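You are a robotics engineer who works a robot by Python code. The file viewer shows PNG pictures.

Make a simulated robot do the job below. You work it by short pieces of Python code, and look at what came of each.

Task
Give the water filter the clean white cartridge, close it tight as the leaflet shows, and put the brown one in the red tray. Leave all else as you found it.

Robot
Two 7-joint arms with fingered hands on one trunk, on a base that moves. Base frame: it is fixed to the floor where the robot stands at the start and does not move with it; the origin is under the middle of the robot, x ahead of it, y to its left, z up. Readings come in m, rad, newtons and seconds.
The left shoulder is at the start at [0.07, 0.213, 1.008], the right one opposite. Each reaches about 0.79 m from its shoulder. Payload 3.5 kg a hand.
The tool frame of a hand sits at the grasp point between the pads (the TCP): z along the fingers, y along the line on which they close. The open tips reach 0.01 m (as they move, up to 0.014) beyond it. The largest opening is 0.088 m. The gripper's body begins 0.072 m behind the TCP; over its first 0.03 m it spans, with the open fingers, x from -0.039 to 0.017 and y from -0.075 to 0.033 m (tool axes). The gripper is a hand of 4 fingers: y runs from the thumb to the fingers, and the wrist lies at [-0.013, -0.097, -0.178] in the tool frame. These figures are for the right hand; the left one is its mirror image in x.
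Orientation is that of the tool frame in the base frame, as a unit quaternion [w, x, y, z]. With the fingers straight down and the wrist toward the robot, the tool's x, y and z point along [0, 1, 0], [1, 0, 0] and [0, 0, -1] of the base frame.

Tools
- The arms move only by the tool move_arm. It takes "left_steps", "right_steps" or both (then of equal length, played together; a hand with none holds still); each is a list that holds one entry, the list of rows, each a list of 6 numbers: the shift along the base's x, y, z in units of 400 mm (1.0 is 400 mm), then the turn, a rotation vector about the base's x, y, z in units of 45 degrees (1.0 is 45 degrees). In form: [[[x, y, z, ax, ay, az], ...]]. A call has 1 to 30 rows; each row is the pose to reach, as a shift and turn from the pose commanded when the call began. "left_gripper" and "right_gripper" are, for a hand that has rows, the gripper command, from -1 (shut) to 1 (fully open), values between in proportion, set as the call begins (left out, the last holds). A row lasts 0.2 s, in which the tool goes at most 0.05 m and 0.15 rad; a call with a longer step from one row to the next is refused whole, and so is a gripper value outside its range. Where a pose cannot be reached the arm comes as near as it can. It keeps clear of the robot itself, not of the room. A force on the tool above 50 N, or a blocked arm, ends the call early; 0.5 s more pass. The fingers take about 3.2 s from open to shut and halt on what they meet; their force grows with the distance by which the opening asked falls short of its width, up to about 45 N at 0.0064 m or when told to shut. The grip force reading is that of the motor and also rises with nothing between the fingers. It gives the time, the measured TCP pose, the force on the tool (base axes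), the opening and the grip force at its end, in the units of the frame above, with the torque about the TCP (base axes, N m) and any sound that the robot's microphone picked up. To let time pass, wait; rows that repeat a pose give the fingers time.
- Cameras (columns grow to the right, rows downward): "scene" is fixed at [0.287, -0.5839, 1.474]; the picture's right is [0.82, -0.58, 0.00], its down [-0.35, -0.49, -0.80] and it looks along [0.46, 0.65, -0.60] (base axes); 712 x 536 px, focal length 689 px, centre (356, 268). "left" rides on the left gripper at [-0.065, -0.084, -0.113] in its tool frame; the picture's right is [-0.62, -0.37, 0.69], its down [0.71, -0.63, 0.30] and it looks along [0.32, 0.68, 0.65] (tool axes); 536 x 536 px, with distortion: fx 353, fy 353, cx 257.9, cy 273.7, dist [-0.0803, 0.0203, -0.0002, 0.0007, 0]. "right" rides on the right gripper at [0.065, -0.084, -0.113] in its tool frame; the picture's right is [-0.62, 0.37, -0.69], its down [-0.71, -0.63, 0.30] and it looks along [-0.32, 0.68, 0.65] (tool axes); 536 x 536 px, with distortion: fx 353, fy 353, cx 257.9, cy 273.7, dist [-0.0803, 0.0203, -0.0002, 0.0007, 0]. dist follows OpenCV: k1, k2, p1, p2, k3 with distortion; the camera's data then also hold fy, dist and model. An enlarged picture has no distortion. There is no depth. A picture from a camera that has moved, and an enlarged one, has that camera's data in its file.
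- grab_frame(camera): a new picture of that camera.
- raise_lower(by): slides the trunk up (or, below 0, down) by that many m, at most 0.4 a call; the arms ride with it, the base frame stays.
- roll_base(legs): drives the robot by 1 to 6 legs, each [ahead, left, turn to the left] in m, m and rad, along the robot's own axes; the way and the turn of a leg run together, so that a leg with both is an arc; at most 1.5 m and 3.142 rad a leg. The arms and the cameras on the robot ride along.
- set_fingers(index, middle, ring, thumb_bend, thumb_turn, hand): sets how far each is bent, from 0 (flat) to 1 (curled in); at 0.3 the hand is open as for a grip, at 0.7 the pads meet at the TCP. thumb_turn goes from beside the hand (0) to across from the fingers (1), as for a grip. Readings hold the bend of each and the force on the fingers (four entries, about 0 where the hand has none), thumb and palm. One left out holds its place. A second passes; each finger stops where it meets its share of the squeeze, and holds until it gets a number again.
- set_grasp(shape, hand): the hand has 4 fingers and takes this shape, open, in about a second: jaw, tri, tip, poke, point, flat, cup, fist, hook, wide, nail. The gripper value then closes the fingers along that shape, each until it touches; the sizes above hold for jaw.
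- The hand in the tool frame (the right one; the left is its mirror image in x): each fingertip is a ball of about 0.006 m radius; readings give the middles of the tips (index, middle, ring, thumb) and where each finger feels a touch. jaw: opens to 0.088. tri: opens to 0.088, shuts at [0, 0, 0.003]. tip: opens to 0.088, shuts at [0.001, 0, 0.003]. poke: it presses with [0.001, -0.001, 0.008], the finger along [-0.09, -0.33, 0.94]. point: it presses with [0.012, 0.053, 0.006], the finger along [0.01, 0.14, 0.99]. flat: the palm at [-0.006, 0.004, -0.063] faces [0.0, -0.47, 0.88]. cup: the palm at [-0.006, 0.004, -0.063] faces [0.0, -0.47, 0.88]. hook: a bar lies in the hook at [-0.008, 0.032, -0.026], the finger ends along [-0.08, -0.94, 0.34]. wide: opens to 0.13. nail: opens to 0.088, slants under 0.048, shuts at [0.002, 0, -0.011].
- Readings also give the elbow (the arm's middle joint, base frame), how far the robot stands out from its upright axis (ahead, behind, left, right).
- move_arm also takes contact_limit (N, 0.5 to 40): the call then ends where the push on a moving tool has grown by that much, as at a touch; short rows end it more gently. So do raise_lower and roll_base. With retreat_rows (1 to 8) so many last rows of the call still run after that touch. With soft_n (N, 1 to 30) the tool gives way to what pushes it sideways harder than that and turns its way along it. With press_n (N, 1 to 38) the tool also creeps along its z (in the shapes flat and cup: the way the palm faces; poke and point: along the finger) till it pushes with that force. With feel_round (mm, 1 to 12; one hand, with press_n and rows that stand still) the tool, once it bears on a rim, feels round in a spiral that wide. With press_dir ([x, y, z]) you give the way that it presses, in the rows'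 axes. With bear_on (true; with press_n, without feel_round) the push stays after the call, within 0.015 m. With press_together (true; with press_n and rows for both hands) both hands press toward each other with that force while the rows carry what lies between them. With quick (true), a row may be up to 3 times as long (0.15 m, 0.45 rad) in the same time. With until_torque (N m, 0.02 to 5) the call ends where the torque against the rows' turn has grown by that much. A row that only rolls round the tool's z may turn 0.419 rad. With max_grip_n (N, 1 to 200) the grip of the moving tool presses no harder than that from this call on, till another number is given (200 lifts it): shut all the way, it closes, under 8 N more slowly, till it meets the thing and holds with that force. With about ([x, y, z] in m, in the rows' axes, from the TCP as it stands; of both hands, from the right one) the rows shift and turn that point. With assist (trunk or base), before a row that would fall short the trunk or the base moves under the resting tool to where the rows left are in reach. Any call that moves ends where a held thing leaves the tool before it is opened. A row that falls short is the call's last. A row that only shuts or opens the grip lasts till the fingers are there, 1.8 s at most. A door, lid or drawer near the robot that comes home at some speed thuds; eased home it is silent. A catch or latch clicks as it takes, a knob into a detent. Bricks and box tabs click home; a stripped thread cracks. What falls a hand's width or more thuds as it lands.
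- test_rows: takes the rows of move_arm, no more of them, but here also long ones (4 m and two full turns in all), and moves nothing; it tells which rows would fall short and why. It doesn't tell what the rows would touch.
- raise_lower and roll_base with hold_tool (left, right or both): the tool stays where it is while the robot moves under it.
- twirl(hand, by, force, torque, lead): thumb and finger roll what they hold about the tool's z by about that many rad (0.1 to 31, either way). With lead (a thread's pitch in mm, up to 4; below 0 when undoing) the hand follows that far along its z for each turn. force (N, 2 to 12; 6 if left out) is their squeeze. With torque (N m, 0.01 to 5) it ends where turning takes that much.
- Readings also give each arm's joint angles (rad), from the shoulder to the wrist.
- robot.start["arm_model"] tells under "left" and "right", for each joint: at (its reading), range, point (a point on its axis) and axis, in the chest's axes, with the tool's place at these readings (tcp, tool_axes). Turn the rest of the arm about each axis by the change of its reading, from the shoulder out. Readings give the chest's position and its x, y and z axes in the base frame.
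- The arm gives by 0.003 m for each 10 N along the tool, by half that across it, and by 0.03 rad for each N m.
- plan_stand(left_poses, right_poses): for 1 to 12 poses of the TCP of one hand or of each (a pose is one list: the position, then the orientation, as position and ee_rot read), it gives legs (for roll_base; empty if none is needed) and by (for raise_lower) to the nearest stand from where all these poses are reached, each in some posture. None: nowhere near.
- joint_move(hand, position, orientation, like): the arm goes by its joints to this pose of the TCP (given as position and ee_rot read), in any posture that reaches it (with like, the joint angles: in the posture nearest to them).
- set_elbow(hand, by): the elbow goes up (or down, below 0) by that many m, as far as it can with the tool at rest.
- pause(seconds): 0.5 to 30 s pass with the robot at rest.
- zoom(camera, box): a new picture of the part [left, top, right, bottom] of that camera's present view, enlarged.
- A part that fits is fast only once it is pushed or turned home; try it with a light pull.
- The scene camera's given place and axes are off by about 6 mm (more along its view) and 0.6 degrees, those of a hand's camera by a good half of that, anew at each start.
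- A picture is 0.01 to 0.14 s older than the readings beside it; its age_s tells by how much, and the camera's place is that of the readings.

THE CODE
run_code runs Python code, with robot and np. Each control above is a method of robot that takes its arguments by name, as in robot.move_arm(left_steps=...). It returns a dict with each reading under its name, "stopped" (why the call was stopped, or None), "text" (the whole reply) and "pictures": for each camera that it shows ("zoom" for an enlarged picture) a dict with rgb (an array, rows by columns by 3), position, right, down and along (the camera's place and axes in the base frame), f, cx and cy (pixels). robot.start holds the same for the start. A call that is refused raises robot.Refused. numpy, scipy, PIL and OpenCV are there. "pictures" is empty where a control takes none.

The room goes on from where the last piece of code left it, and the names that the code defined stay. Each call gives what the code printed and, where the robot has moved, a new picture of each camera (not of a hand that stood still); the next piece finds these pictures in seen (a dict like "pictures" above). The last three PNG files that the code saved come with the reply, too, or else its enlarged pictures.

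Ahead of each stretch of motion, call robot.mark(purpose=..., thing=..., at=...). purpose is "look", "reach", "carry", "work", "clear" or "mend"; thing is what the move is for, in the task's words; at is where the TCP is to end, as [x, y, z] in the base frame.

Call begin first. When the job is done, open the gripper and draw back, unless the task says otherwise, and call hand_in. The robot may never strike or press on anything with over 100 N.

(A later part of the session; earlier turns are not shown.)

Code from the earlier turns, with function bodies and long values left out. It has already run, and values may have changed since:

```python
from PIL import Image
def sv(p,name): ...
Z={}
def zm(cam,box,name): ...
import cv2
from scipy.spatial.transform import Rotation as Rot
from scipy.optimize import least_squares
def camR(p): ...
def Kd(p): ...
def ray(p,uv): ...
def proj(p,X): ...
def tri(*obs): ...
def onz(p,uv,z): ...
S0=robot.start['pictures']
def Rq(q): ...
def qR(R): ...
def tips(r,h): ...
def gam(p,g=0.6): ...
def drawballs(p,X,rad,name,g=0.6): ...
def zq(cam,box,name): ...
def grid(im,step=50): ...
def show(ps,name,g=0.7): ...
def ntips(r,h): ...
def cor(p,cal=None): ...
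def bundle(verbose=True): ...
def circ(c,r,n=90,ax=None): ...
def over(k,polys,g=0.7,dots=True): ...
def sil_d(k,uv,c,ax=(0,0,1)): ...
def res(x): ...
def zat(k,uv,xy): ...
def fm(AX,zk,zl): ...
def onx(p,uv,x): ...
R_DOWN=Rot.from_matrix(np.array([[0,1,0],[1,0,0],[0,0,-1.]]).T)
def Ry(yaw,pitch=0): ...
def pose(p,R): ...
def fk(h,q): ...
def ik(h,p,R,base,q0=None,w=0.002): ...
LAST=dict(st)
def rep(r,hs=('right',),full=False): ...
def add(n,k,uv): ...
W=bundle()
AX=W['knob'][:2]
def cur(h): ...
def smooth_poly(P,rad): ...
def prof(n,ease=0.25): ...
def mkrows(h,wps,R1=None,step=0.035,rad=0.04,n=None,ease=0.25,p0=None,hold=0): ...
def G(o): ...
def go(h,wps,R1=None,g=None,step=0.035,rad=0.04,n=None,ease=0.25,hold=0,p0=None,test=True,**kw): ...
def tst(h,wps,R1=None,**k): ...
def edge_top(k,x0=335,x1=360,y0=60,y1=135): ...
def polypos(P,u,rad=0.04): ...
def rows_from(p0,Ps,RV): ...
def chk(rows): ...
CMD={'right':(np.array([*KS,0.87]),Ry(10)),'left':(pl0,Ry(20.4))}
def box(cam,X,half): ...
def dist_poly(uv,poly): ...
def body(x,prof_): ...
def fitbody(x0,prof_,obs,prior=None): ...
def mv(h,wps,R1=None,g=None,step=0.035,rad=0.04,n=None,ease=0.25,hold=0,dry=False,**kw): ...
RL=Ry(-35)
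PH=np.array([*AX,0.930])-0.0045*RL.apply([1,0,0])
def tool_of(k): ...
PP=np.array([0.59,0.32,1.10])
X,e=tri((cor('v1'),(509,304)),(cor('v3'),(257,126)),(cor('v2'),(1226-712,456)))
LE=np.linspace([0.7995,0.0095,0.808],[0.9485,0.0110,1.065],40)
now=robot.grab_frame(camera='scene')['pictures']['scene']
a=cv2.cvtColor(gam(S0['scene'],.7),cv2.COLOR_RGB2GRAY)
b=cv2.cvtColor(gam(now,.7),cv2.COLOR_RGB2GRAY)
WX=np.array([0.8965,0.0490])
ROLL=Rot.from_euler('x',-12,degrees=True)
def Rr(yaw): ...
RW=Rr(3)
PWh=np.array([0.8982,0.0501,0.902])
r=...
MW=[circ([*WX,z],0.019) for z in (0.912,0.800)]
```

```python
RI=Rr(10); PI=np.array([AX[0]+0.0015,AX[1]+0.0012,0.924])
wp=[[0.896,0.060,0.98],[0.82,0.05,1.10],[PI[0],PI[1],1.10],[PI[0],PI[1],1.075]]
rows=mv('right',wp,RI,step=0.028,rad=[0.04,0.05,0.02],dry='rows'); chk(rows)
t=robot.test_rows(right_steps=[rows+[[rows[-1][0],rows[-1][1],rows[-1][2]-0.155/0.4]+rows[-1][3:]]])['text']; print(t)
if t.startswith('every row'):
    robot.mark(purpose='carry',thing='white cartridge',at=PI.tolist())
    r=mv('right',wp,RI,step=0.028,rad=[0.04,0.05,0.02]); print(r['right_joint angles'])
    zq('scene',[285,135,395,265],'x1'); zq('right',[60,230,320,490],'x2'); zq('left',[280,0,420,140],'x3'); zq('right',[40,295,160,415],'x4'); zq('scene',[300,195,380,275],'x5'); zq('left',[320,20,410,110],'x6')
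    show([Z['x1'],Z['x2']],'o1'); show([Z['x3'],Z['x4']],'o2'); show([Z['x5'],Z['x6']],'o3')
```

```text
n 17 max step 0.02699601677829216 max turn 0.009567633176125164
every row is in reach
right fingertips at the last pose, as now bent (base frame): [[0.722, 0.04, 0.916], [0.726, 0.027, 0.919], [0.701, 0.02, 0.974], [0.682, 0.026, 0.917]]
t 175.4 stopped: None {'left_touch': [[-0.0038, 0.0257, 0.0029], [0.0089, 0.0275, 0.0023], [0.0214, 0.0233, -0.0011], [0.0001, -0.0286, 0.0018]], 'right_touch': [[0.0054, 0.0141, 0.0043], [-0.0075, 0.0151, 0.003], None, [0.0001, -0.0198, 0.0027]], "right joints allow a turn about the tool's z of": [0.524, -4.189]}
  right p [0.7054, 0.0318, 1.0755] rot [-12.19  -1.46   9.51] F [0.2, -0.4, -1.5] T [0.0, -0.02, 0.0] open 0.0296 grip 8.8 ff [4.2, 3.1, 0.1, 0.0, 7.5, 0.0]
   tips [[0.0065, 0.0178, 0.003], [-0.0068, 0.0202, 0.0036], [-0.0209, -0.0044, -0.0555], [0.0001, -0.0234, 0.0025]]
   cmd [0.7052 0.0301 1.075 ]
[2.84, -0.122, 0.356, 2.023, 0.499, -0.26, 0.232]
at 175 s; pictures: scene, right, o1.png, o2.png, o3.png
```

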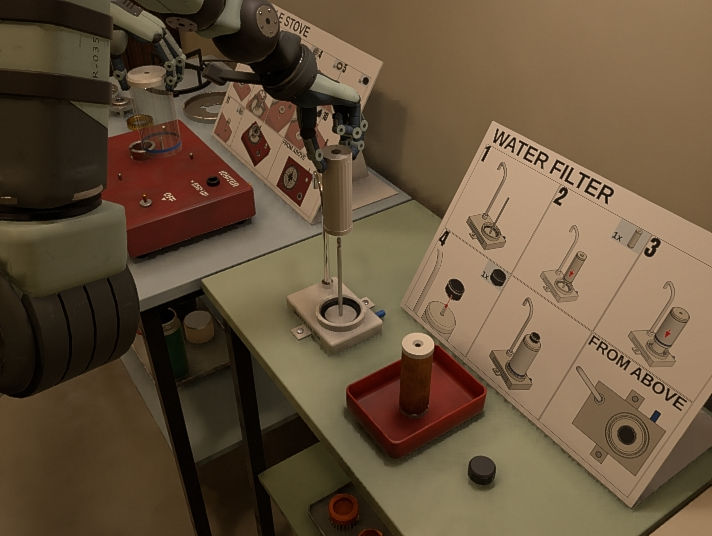

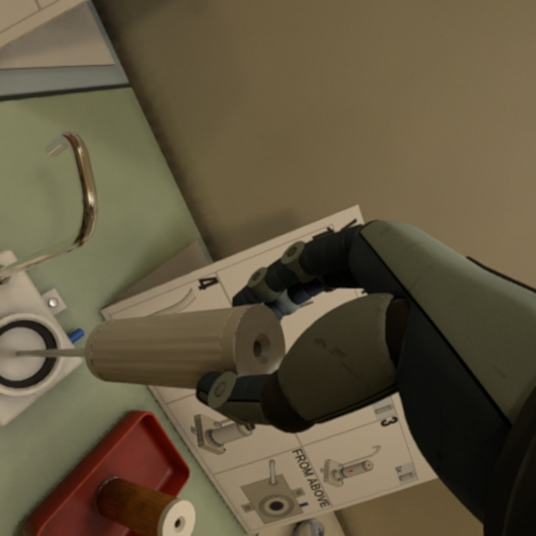

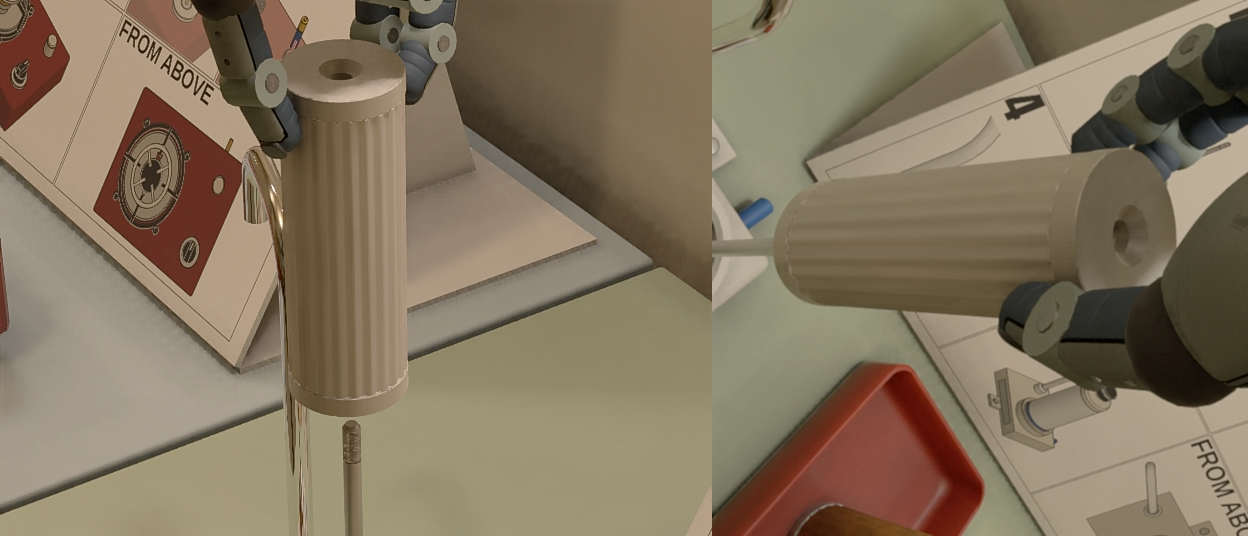

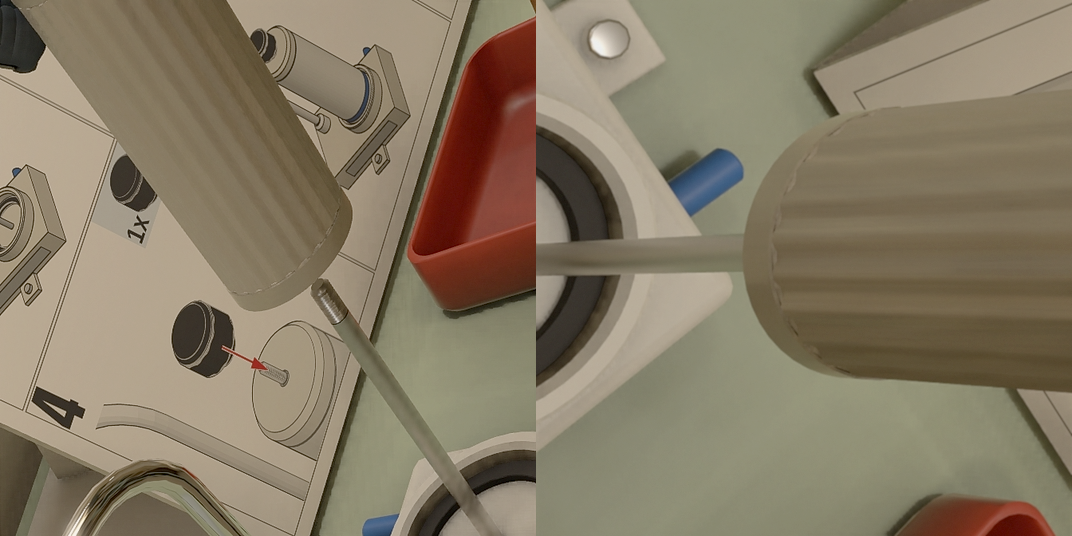

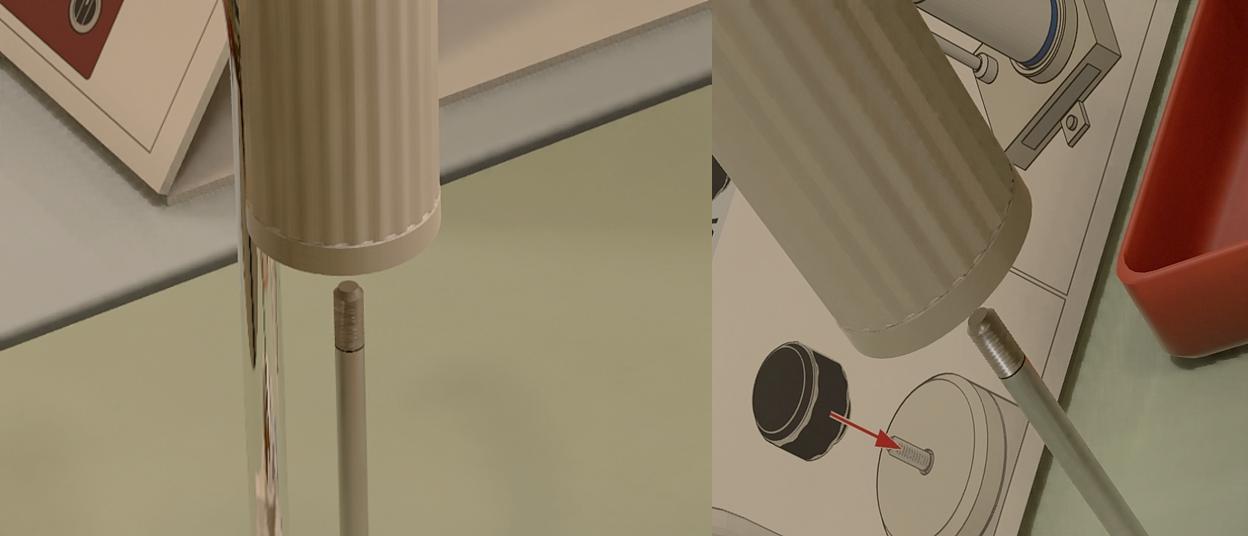

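```python
PI=np.array([0.7049,0.0290,0.924])
r=mv('right',[[PI[0],PI[1],1.068],[PI[0],PI[1],1.035]],step=0.005,ease=0,rad=0.003,contact_limit=4)
if not r['stopped']:
    r=mv('right',[[PI[0],PI[1],0.936]],step=0.012)
    if not r['stopped'] and abs(r['right_wrist_force'][2])<3:
        r=mv('right',[[PI[0],PI[1],0.917]],step=0.002,ease=0,contact_limit=4)
zq('scene',[290,205,390,335],'y1'); zq('right',[60,230,320,490],'y2'); zq('left',[330,30,470,170],'y3')
MB=[circ([*AX,z],0.0188) for z in (0.934,0.822)]+[[np.r_[AX,0.959]]]
show([over('y1',MB),Z['y2']],'o1'); show([Z['y3'],Z['s3']],'o2')
```

```text
t 177.6 stopped: None {'left_touch': [[-0.0036, 0.026, 0.0036], [0.0084, 0.0275, 0.003], [0.0214, 0.0233, -0.0003], [0.001, -0.0291, 0.0022]], 'right_touch': [[0.0062, 0.0143, 0.0054], [-0.0078, 0.0158, 0.0028], None, [0.0001, -0.02, 0.0031]], "right joints allow a turn about the tool's z of": [0.349, -4.363]}
  right p [0.7042, 0.0286, 1.0351] rot [-12.19  -1.46   9.51] F [0.7, -0.3, -1.0] T [-0.02, 0.03, 0.02] open 0.0284 grip 8.0 ff [3.3, 3.7, 0.0, 0.0, 7.3, 0.0]
   tips [[0.0071, 0.0177, 0.0037], [-0.0073, 0.0201, 0.0032], [-0.0209, -0.0044, -0.0555], [0.0001, -0.0234, 0.0025]]
   cmd [0.7049 0.029  1.035 ]
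t 180.3 stopped: None {'left_touch': [[-0.0042, 0.0264, 0.0029], [0.008, 0.0278, 0.0048], [0.0206, 0.0227, 0.0002], [0.0005, -0.0296, 0.0008]], 'right_touch': [[0.0061, 0.0156, 0.0041], [-0.0072, 0.0164, 0.0028], None, [0.0008, -0.0204, 0.0022]], "right joints allow a turn about the tool's z of": [0.349, -4.189]}
  right p [0.7041, 0.0301, 0.9367] rot [-12.19  -1.46   9.51] F [0.5, 2.2, -0.4] T [-0.02, 0.02, -0.01] open 0.0296 grip 9.9 ff [5.0, 4.5, 0.0, 0.0, 8.1, 0.0]
   tips [[0.0069, 0.0182, 0.003], [-0.0068, 0.0192, 0.0027], [-0.0209, -0.0044, -0.0555], [0.0008, -0.024, 0.0029]]
   cmd [0.7049 0.029  0.936 ]
t 182.5 stopped: stopped in row 9 (right hand): the force on the tool changed by as much as was asked; the commanded pose now lies on the row's line, as far along as the tool got {'left_touch': [[-0.0045, 0.026, 0.0024], [0.0082, 0.0266, 0.0033], [0.0208, 0.0224, 0.0], [-0.0001, -0.0292, 0.003]], 'right_touch': [[0.0056, 0.0141, 0.0039], [-0.0072, 0.0161, 0.0032], None, [0.0004, -0.0203, 0.0029]], "right joints allow a turn about the tool's z of": [0.349, -4.189], 'stopped in row 9 (right hand)': "the force on the tool changed by as much as was asked; the commanded pose now lies on the row's line, as far along as the tool got"}
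  right p [0.7048, 0.0312, 0.9238] rot [-12.03  -1.46   9.51] F [0.8, 2.1, -0.3] T [0.01, -0.01, -0.01] open 0.0291 grip 11.8 ff [6.0, 6.0, 0.0, 0.0, 11.2, 0.0]
   tips [[0.0082, 0.0181, 0.0025], [-0.0068, 0.0192, 0.0027], [-0.0209, -0.0044, -0.0555], [-0.0006, -0.0237, 0.0033]]
   cmd [0.7049 0.029  0.9238]
at 183 s; pictures: scene, right, o1.png, o2.png
```

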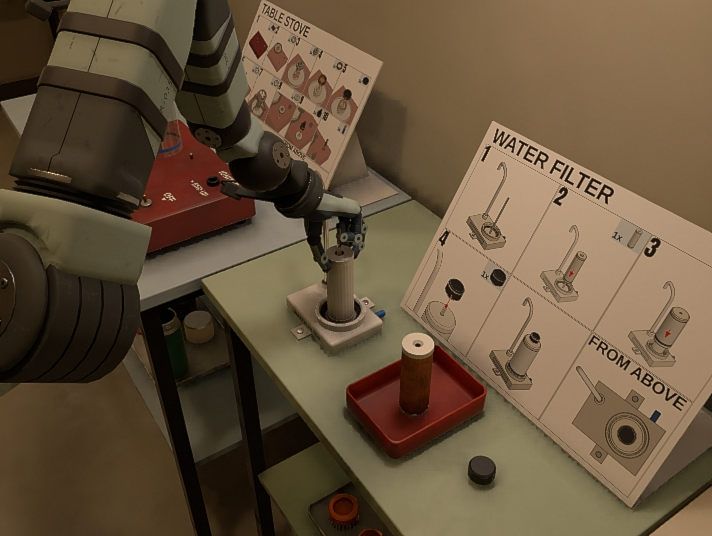

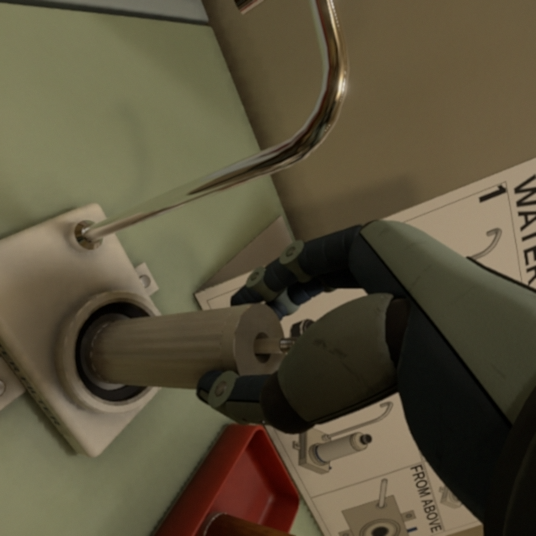

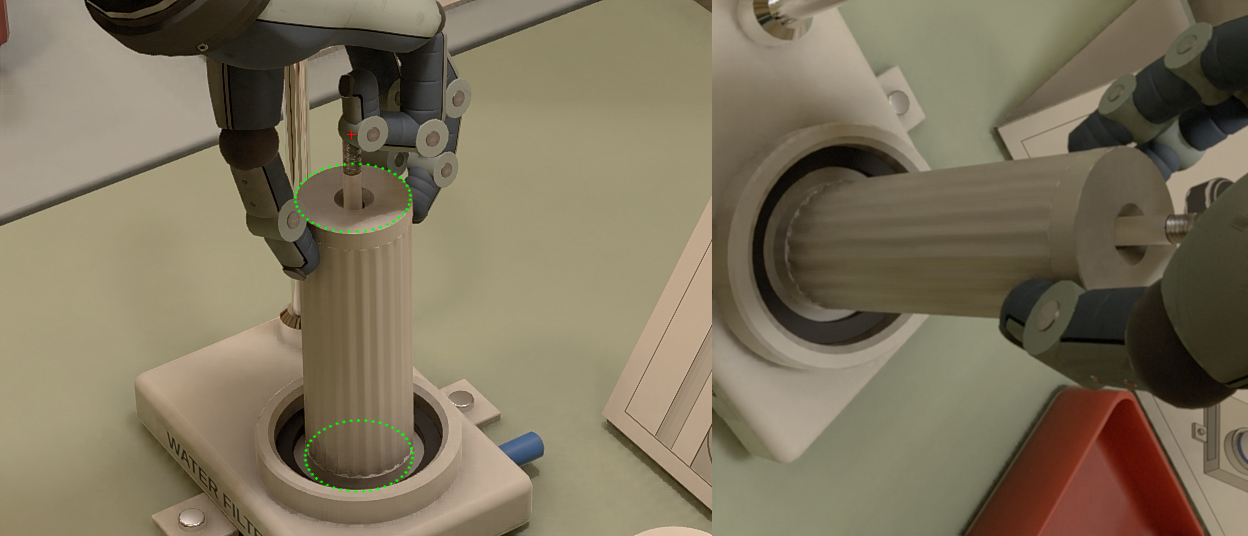

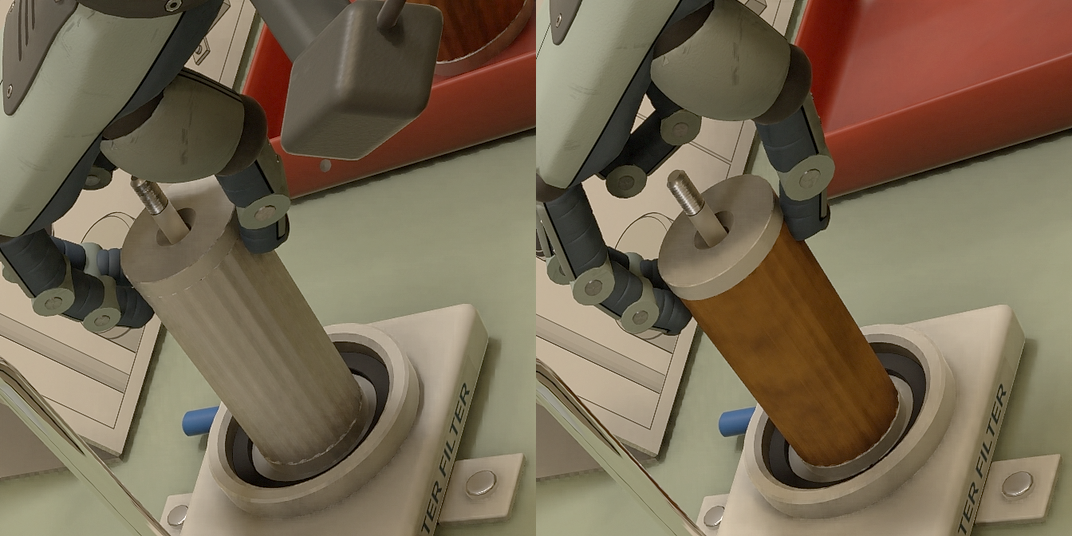

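```python
KX,e=tri((cor('n3'),(359,232)),(cor('n4'),(262,259))); print('knob top on table',KX,e)
PW=np.array([KX[0],KX[1],1.02])
pr_,Rr_=CMD['right']
n=22; u=np.r_[prof(16),np.ones(6)]
Pr=polypos([pr_,pr_+[0,0,0.10],PW],u,0.045); ur=np.clip((u-0.15)/0.85,0,1)
rr=rows_from(pr_,Pr,np.outer(ur,(Ry(20)*cur('right')[1].inv()).as_rotvec())); chk(rr)
PHo=PH+[0.001,0,.150]
ul=np.r_[np.zeros(4),prof(18,0.3)]
Pl=polypos([PP,[0.645,0.10,1.11],PHo+[0,0,.03],PHo],ul,[0.05,0.02])
rl=rows_from(PP,Pl,np.zeros((n,3))); chk(rl)
t=robot.test_rows(right_steps=[rr],left_steps=[rl])['text']; print(t)
if t.startswith('every row'):
    robot.mark(purpose='clear',thing='white cartridge',at=[*AX,1.0])
    r=mv('right',[CMD['right'][0]],g=G(0.06),n=1)
    robot.mark(purpose='carry',thing='housing of the water filter',at=PH.tolist())
    r=rep(robot.move_arm(right_steps=[rr],left_steps=[rl]),('right','left')); print(r['left_joint angles'],r['right_joint angles'])
    CMD['right']=(PW,Ry(20)); CMD['left']=(PHo,RL)
    zq('scene',[275,125,405,275],'z1'); zq('left',[180,240,460,520],'z2'); zq('scene',[290,190,390,290],'z3'); zq('left',[310,300,490,480],'z4')
    show([Z['z1'],Z['z2']],'o1'); show([Z['z3'],Z['z4']],'o2')
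```

```text
knob top on table [ 0.6895 -0.2788  0.82  ] [0.0007, 0.0007]
n 22 max step 0.03258300254714248 max turn 0.02734692121495156
n 22 max step 0.026980036470517655 max turn 0.0
every row is in reach
left fingertips at the last pose, as now bent (base frame): [[0.72, 0.005, 1.079], [0.73, 0.016, 1.079], [0.734, 0.03, 1.082], [0.673, 0.044, 1.079]]
right fingertips at the last pose, as now bent (base frame): [[0.703, -0.264, 1.017], [0.711, -0.278, 1.017], [0.693, -0.299, 1.075], [0.667, -0.286, 1.017]]
t 184.1 stopped: None {'left_mean force': [-0.24, -0.01, -0.91], 'left_touch': [[-0.004, 0.0258, 0.0029], [0.0078, 0.0267, 0.0029], [0.0214, 0.0229, 0.0], [0.0004, -0.0287, 0.0024]], 'right_mean force': [0.14, 1.01, 0.51], "right joints allow a turn about the tool's z of": [0.349, -4.189]}
  right p [0.7049, 0.0292, 0.9236] rot [-12.19  -1.46   9.51] F [0.1, 0.1, 0.6] T [0.04, 0.01, -0.04] open 0.0592 grip 0.0 ff [0.0, 0.0, 0.0, 0.1, 0.1, 0.0]
   tips [[0.0072, 0.036, 0.0022], [-0.0065, 0.0366, 0.0029], [-0.0206, -0.0056, -0.047], [-0.0007, -0.037, 0.002]]
   cmd [0.7049 0.029  0.9238]
t 189.7 stopped: None {'left_touch': [[-0.0047, 0.0257, 0.0026], [0.0089, 0.0271, 0.0027], [0.0213, 0.0232, -0.0003], [0.0, -0.0293, 0.0021]], "left joints allow a turn about the tool's z of": [1.222, -0.349], "right joints allow a turn about the tool's z of": [4.538, -2.793]}
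  right p [0.6895, -0.2777, 1.0212] rot [ 0.16  0.   20.04] F [0.2, 0.1, 0.2] T [0.02, 0.01, 0.0] open 0.0588 grip 0.0 ff [0.0, 0.0, 0.1, 0.0, 0.0, 0.0]
   tips [[0.0072, 0.036, 0.0022], [-0.0065, 0.0366, 0.0029], [-0.0206, -0.0056, -0.047], [-0.0007, -0.037, 0.002]]
  left p [0.6985, 0.0246, 1.0837] rot [ -0.08   0.08 -34.97] F [-0.6, -0.4, -0.6] T [-0.02, -0.02, 0.01] open 0.0452 grip 20.5 ff [10.4, 6.7, 3.0, 0.0, 19.1, 0.1]
   tips [[-0.0042, 0.0287, 0.0021], [0.009, 0.0305, 0.0036], [0.0229, 0.0261, -0.0005], [-0.0001, -0.0321, 0.0029]]
[2.412, -0.166, 0.901, 1.424, 0.305, -0.426, -0.531] [2.878, 0.293, -0.977, 2.18, -0.595, -0.143, -0.768]
at 190 s; pictures: scene, right, left, o1.png, o2.png
```

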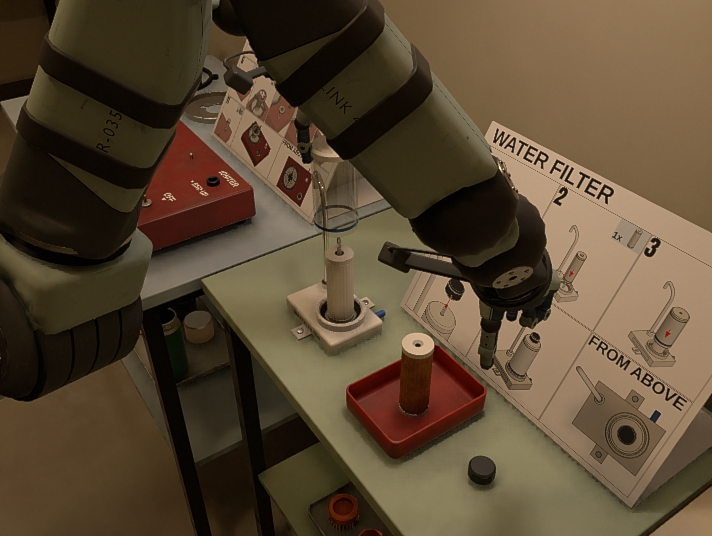

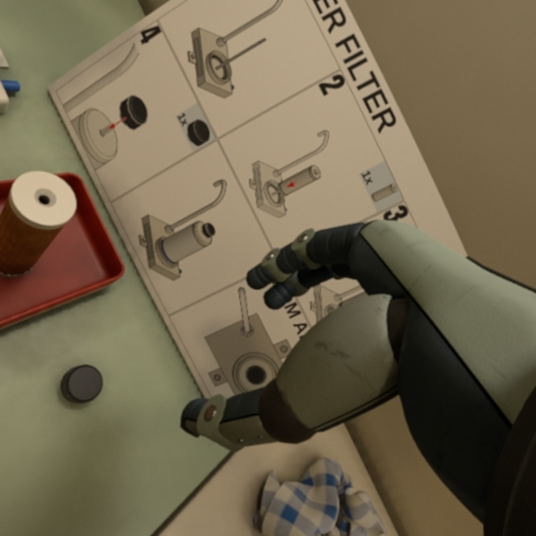

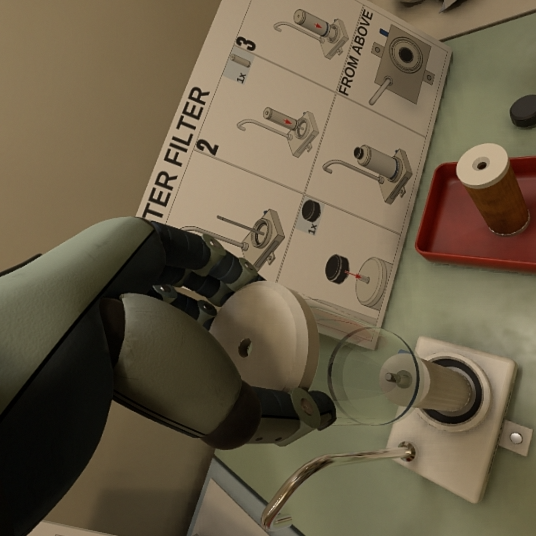

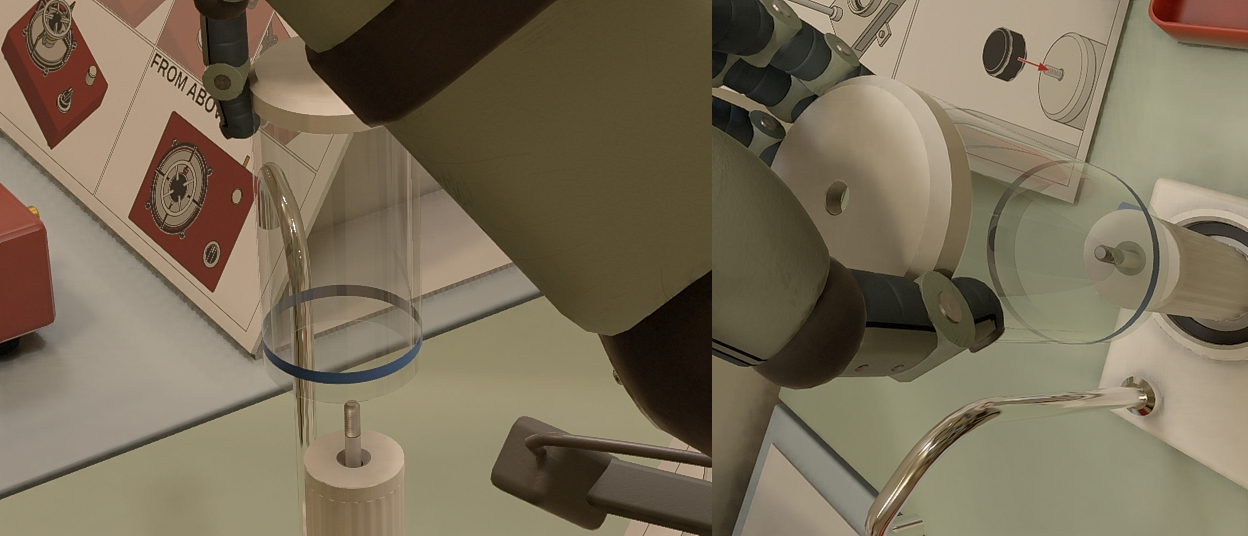

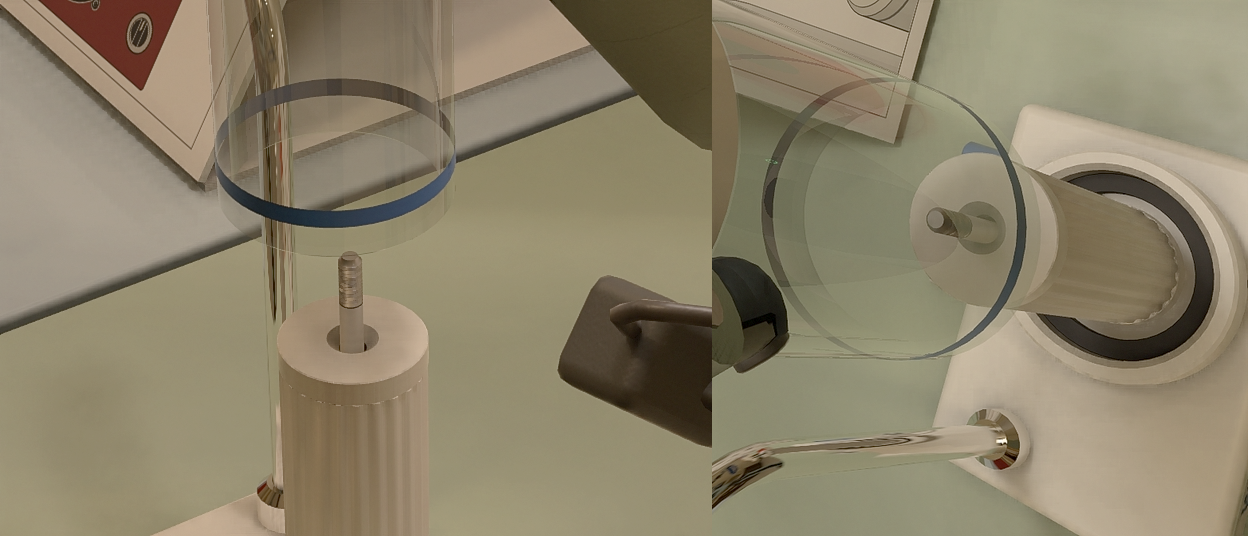

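```python
def relocate(keys,lm,circs=()):
    """correct the noisy reported camera place from fixed landmarks"""
    base={k:dict(Z[k]) for k in keys}
    def ap(x):
        for k in keys:
            q=dict(base[k]); q['position']=np.array(q['position'])+x[:3]; M=Rot.from_rotvec(x[3:]).apply(camR(base[k])); q['right'],q['down'],q['along']=M; Z[k]=q
    def res(x):
        ap(x); out=[x[:3]/.0015,x[3:]/.003]
        for k,uv,P in lm: out.append((proj(cor(k),P)[0]-uv)/1.0)
        for k,C,pts in circs:
            poly=proj(cor(k),C); out.append([dist_poly(np.array(q,float),poly)/2 for q in pts])
        return np.concatenate(out)
    s_=least_squares(res,np.zeros(6),x_scale=.001); ap(s_.x); print('cam shift',s_.x,'res',s_.fun[6:].round(1))
TIP=np.r_[AX,0.959]
relocate(['z2','z4'],[('z4',(224,218),TIP),('z2',(389,252),TIP),('z4',(166,126),W['lf_corner']),('z2',(338,70),W['lf_arrow'])],
         [('z4',circ([*AX,0.8334],0.0362),[(400,152),(415,384),(529,270)])])
HP=[(0,0.0258),(0.003,0.0288),(0.010,0.0288),(0.1055,0.0283),(0.1095,0.0283),(0.119,0.028),(0,0.0036)]
obs=[('z3',[3,4],[(215.5,155),(457,152),(336,79),(336,227),(260,211),(415,208)]),('z3',3,[(336,211)]),
     ('z4',[3,4],[(49,208),(314,222),(168,77),(190,359),(95,108),(272,325)]),
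     ('z2',6,[(115,197),(136,199),(127,182),(124,215)]),
     ('z1',2,[(335,134),(290,128)]),('z1',[1,2],[(250,80)])]
xh=fitbody(np.r_[AX,1.096,0,0],HP,obs)
B=body(xh,HP); print('top off',(xh[:2]-AX)*1000,'bottom off',(B[5][:-1].mean(0)[:2]-AX)*1000,B[5][0,2])
show([over('z3',B),over('z4',B)],'o1'); show([over('z1',B),over('z2',B)],'o2')
```

```text
cam shift [ 0.0011  0.005   0.0004 -0.007   0.0039 -0.0064] res [-0.7  1.5 -0.8  0.8  4.8 -5.6 -2.9  2.1  0.  -2.1  1.7]
fit [0.7001 0.0315 1.097 ] tilt deg [-0.645  0.738] rms 2.76
top off [-3.673   2.6367] bottom off [-2.3336  1.1042] 0.9783517825770545
at 190 s; pictures: o1.png, o2.png
```

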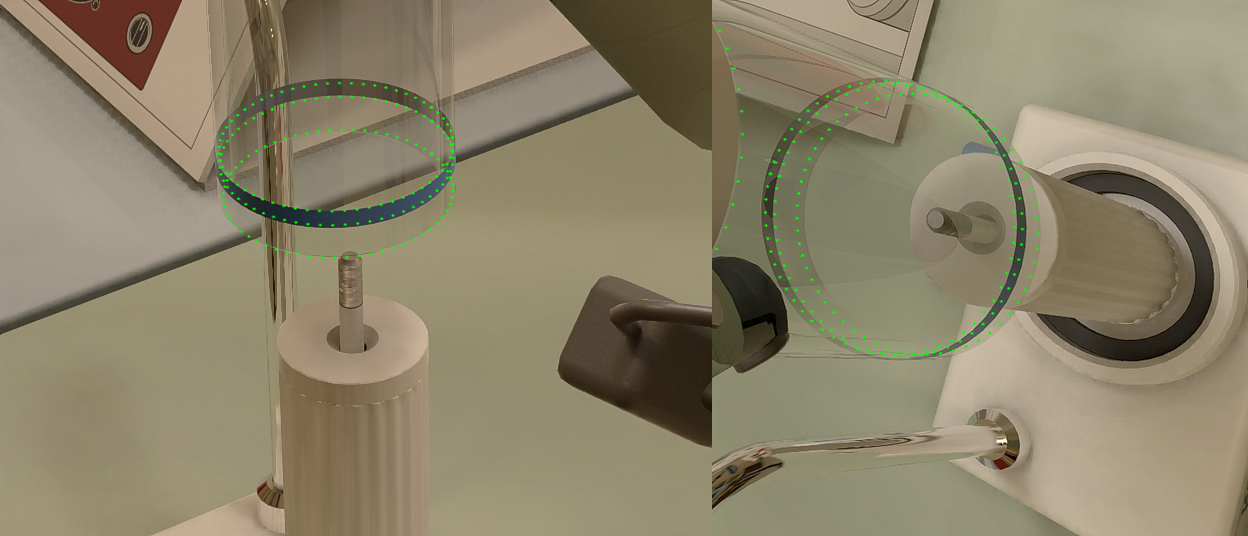

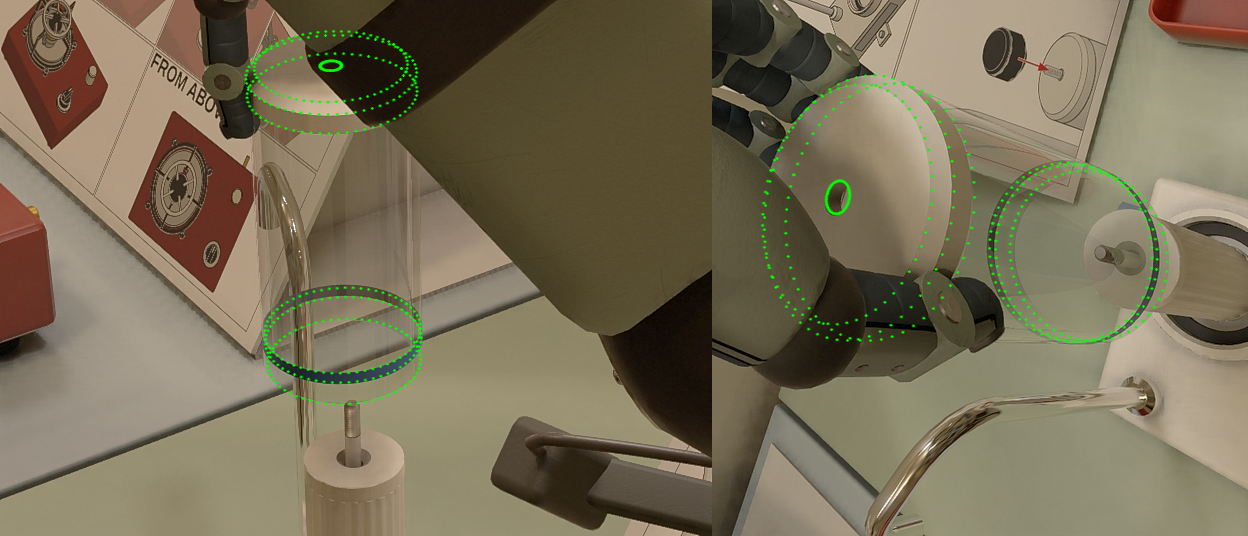

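```python
P1=PHo+[0.0020,-0.0022,0]
r=mv('left',[P1-[0,0,.02],P1-[0,0,.120]],step=0.014,rad=0.01)
zq('scene',[280,170,400,340],'A1'); zq('left',[180,240,460,520],'A2'); zq('scene',[295,200,385,290],'A3'); zq('scene',[295,260,385,350],'A4'); zq('left',[300,300,460,460],'A5')
VL=np.linspace(np.r_[AX,0.82],np.r_[AX,0.99],60)
show([over('A1',[VL]),Z['A2']],'o1'); show([over('A3',[VL]),over('A4',[VL])],'o2'); show([Z['A5']],'o3')
```

```text
t 192.4 stopped: None {'left_touch': [[-0.0036, 0.0263, 0.0023], [0.009, 0.0266, 0.0036], [0.0212, 0.0234, -0.0005], [0.0006, -0.0289, 0.0028]], "left joints allow a turn about the tool's z of": [1.222, -0.349]}
  left p [0.7033, 0.0255, 0.9619] rot [ -0.08   0.25 -34.97] F [0.0, -1.2, -1.1] T [0.01, -0.01, 0.01] open 0.0452 grip 19.7 ff [10.0, 6.7, 3.3, 0.1, 19.2, 0.0]
   tips [[-0.0042, 0.0287, 0.0021], [0.009, 0.0305, 0.0036], [0.0229, 0.0261, -0.0005], [-0.0001, -0.0321, 0.0029]]
   cmd [0.7041 0.023  0.96  ]
at 192 s; pictures: scene, left, o1.png, o2.png, o3.png
```

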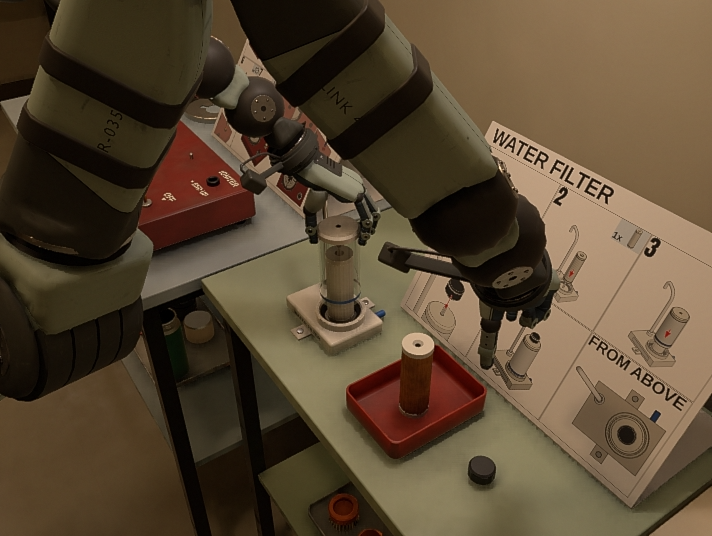

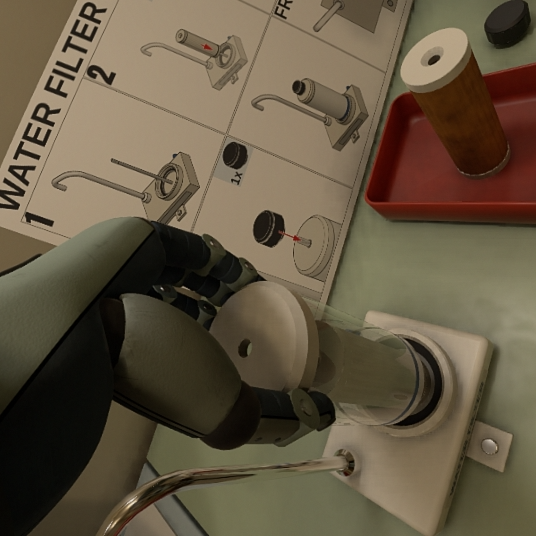

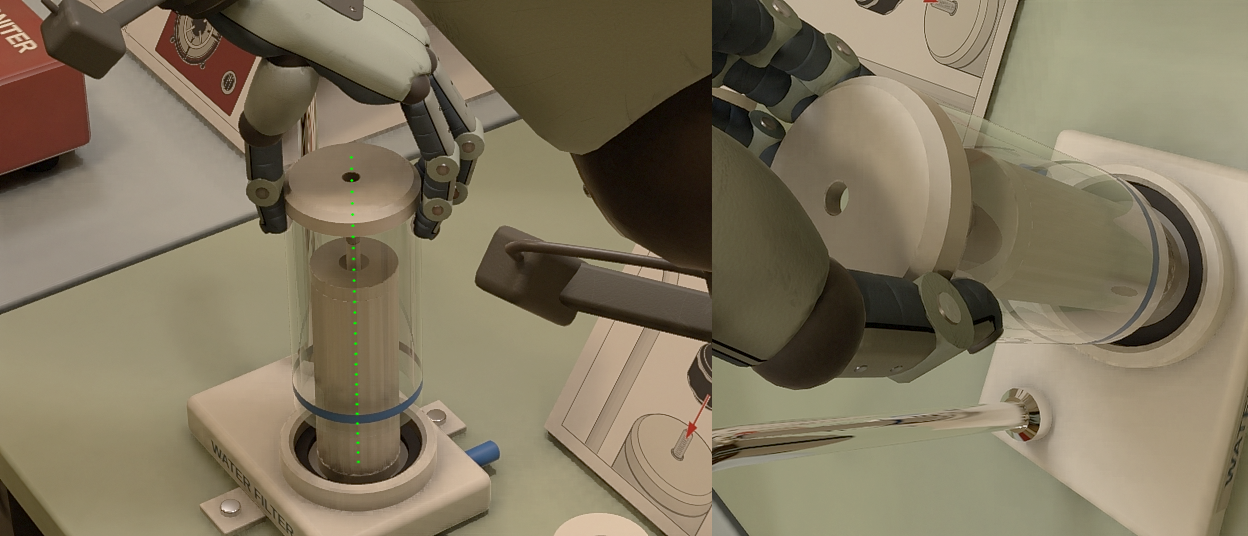

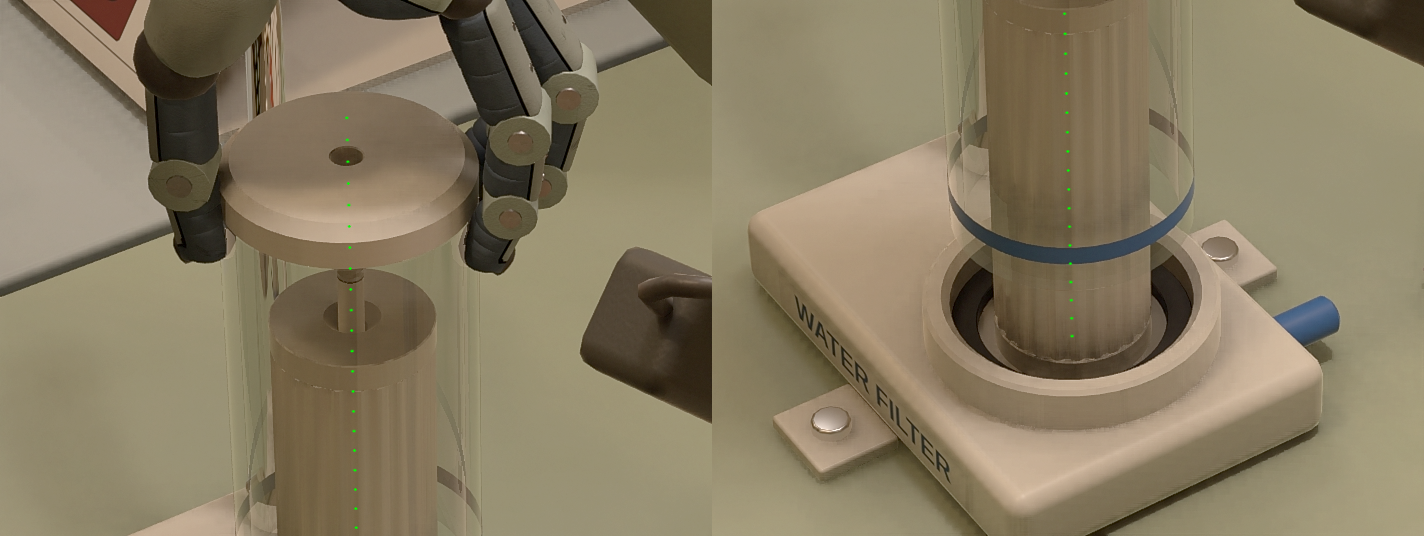

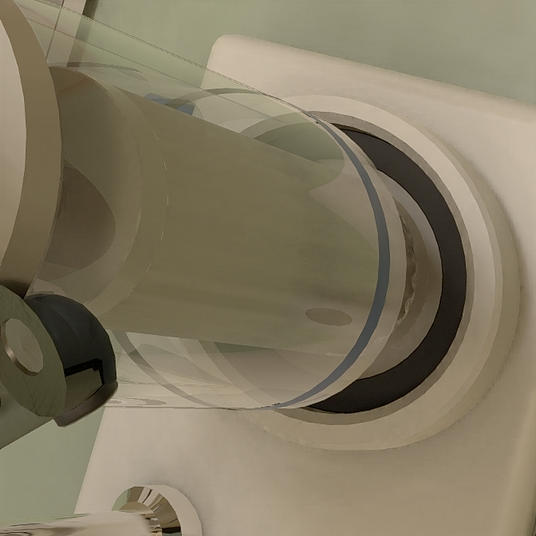

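```python
def azm(k,uv):
    o,v=ray(cor(k),uv); return np.arctan2(v[1],v[0])
D=np.linalg.norm(cor('A5')['position'][:2]-AX); print(D)
def mm(k,*uvs): return round(1000*D*np.mean([azm(k,u_) for u_ in uvs]),2)
print('housing top',mm('A5',(60,19),(115,407)),'bottom',mm('A5',(300,112),(260,408)))
print('cartridge',mm('A5',(215,132),(200,338)),mm('A5',(320,171),(320,353)))
print('hole',mm('A2',(125.5,198.5)))
def ext(k,a,b): 
    A=[azm(k,u_) for u_ in a];B_=[azm(k,u_) for u_ in b]; return 1000*D*(min(A)+max(B_))/2, 1000*D*np.sin((max(B_)-min(A))/2)
print('ring',ext('A5',[(360,101),(385,110),(410,123)],[(330,449),(355,450),(380,447)]))
# the same for the picture taken when the housing was first gripped in its seat
print('then: hole',mm('n1',(182,237)),'rod',mm('n1',(135,221)))
im=cv2.cvtColor(np.asarray(Z['A5']['rgb']).astype('uint8'),cv2.COLOR_RGB2LAB); im[...,0]=cv2.createCLAHE(3,(4,4)).apply(im[...,0]); im=cv2.cvtColor(im,cv2.COLOR_LAB2RGB)
for q in [(60,19),(115,407),(300,112),(260,408),(215,132),(200,338),(320,171),(320,353),(360,101),(385,110),(410,123),(330,449),(355,450),(380,447)]: cv2.circle(im,q,1,(255,0,0),-1)
Image.fromarray(cv2.resize(im,None,fx=2,fy=2,interpolation=cv2.INTER_CUBIC)).save('o1.png')
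```

```text
0.10577285227473278
housing top 12.42 bottom 11.28
cartridge 10.43 10.57
hole 11.93
ring (np.float64(11.085628267268945), np.float64(35.619205055210884))
then: hole 11.06 rod 10.29
at 192 s; pictures: o1.png
```

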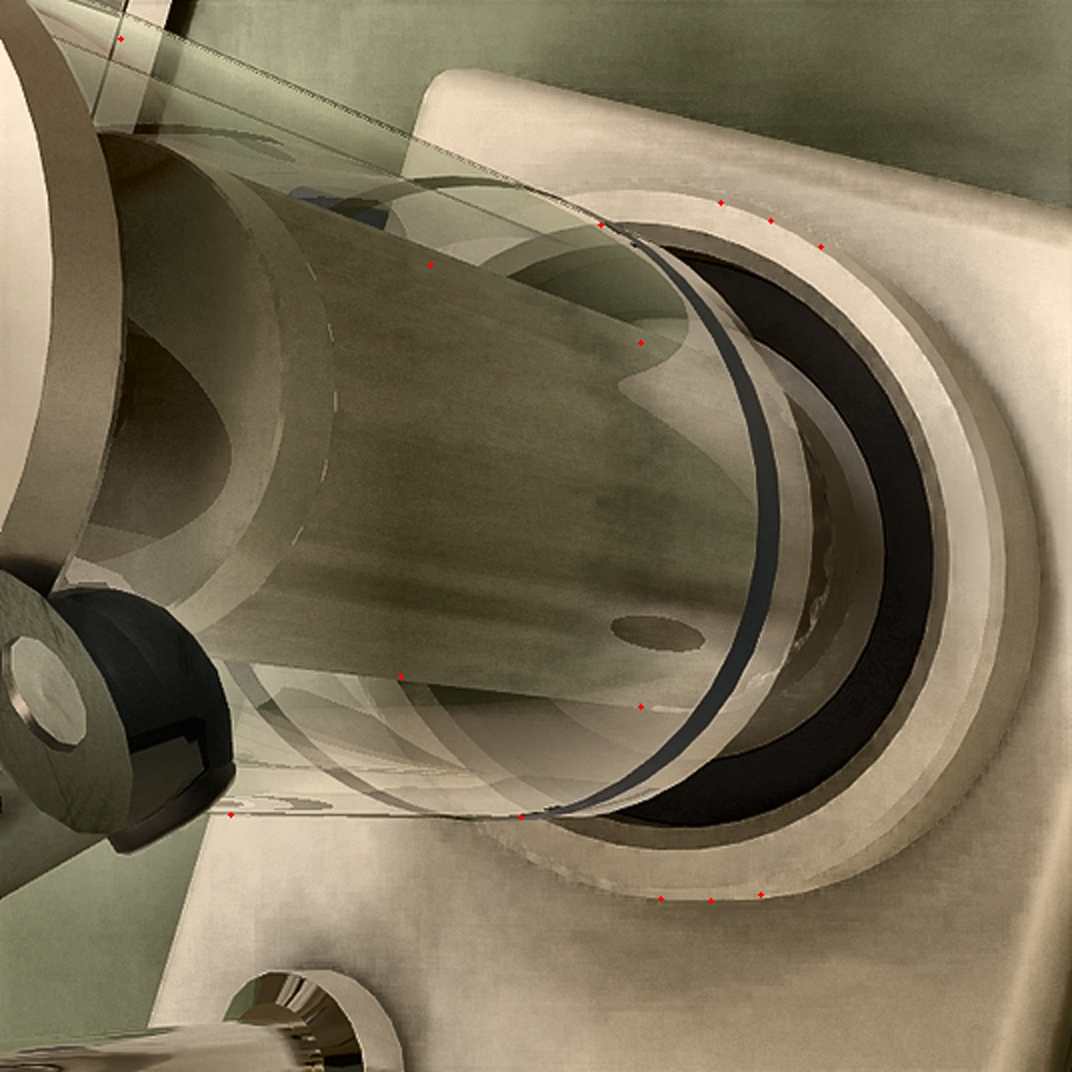

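```python
P2=CMD['left'][0]+[-0.0005,-0.0009,0]
r=mv('left',[P2-[0,0,.004],P2-[0,0,.038]],step=0.003,ease=0,rad=0.002,contact_limit=8)
zq('scene',[300,210,380,290],'B1'); zq('scene',[280,270,390,360],'B2'); zq('left',[180,240,460,520],'B3')
show([Z['B1'],Z['m3']],'o1'); show([Z['B2'],Z['b2']],'o2'); show([Z['B3']],'o3')
```

```text
t 195.8 stopped: stopped in row 13 (left hand): the force on the tool changed by as much as was asked; the commanded pose now lies on the row's line, as far along as the tool got {'left_touch': [[-0.0035, 0.0262, 0.0031], [0.0085, 0.027, 0.0032], [0.0208, 0.0228, 0.0005], [0.0007, -0.0292, 0.0026]], "left joints allow a turn about the tool's z of": [1.222, -0.349], 'stopped in row 13 (left hand)': "the force on the tool changed by as much as was asked; the commanded pose now lies on the row's line, as far along as the tool got"}
  left p [0.7011, 0.0223, 0.9308] rot [ -0.16   0.16 -34.97] F [0.2, 0.1, 0.9] T [-0.03, 0.03, 0.0] open 0.0455 grip 20.2 ff [10.2, 7.1, 3.6, 0.1, 19.6, 0.0]
   tips [[-0.0042, 0.0287, 0.0021], [0.009, 0.0305, 0.0036], [0.0229, 0.0261, -0.0005], [-0.0001, -0.0321, 0.0029]]
   cmd [0.7036 0.0221 0.9308]
at 196 s; pictures: scene, left, o1.png, o2.png, o3.png
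```

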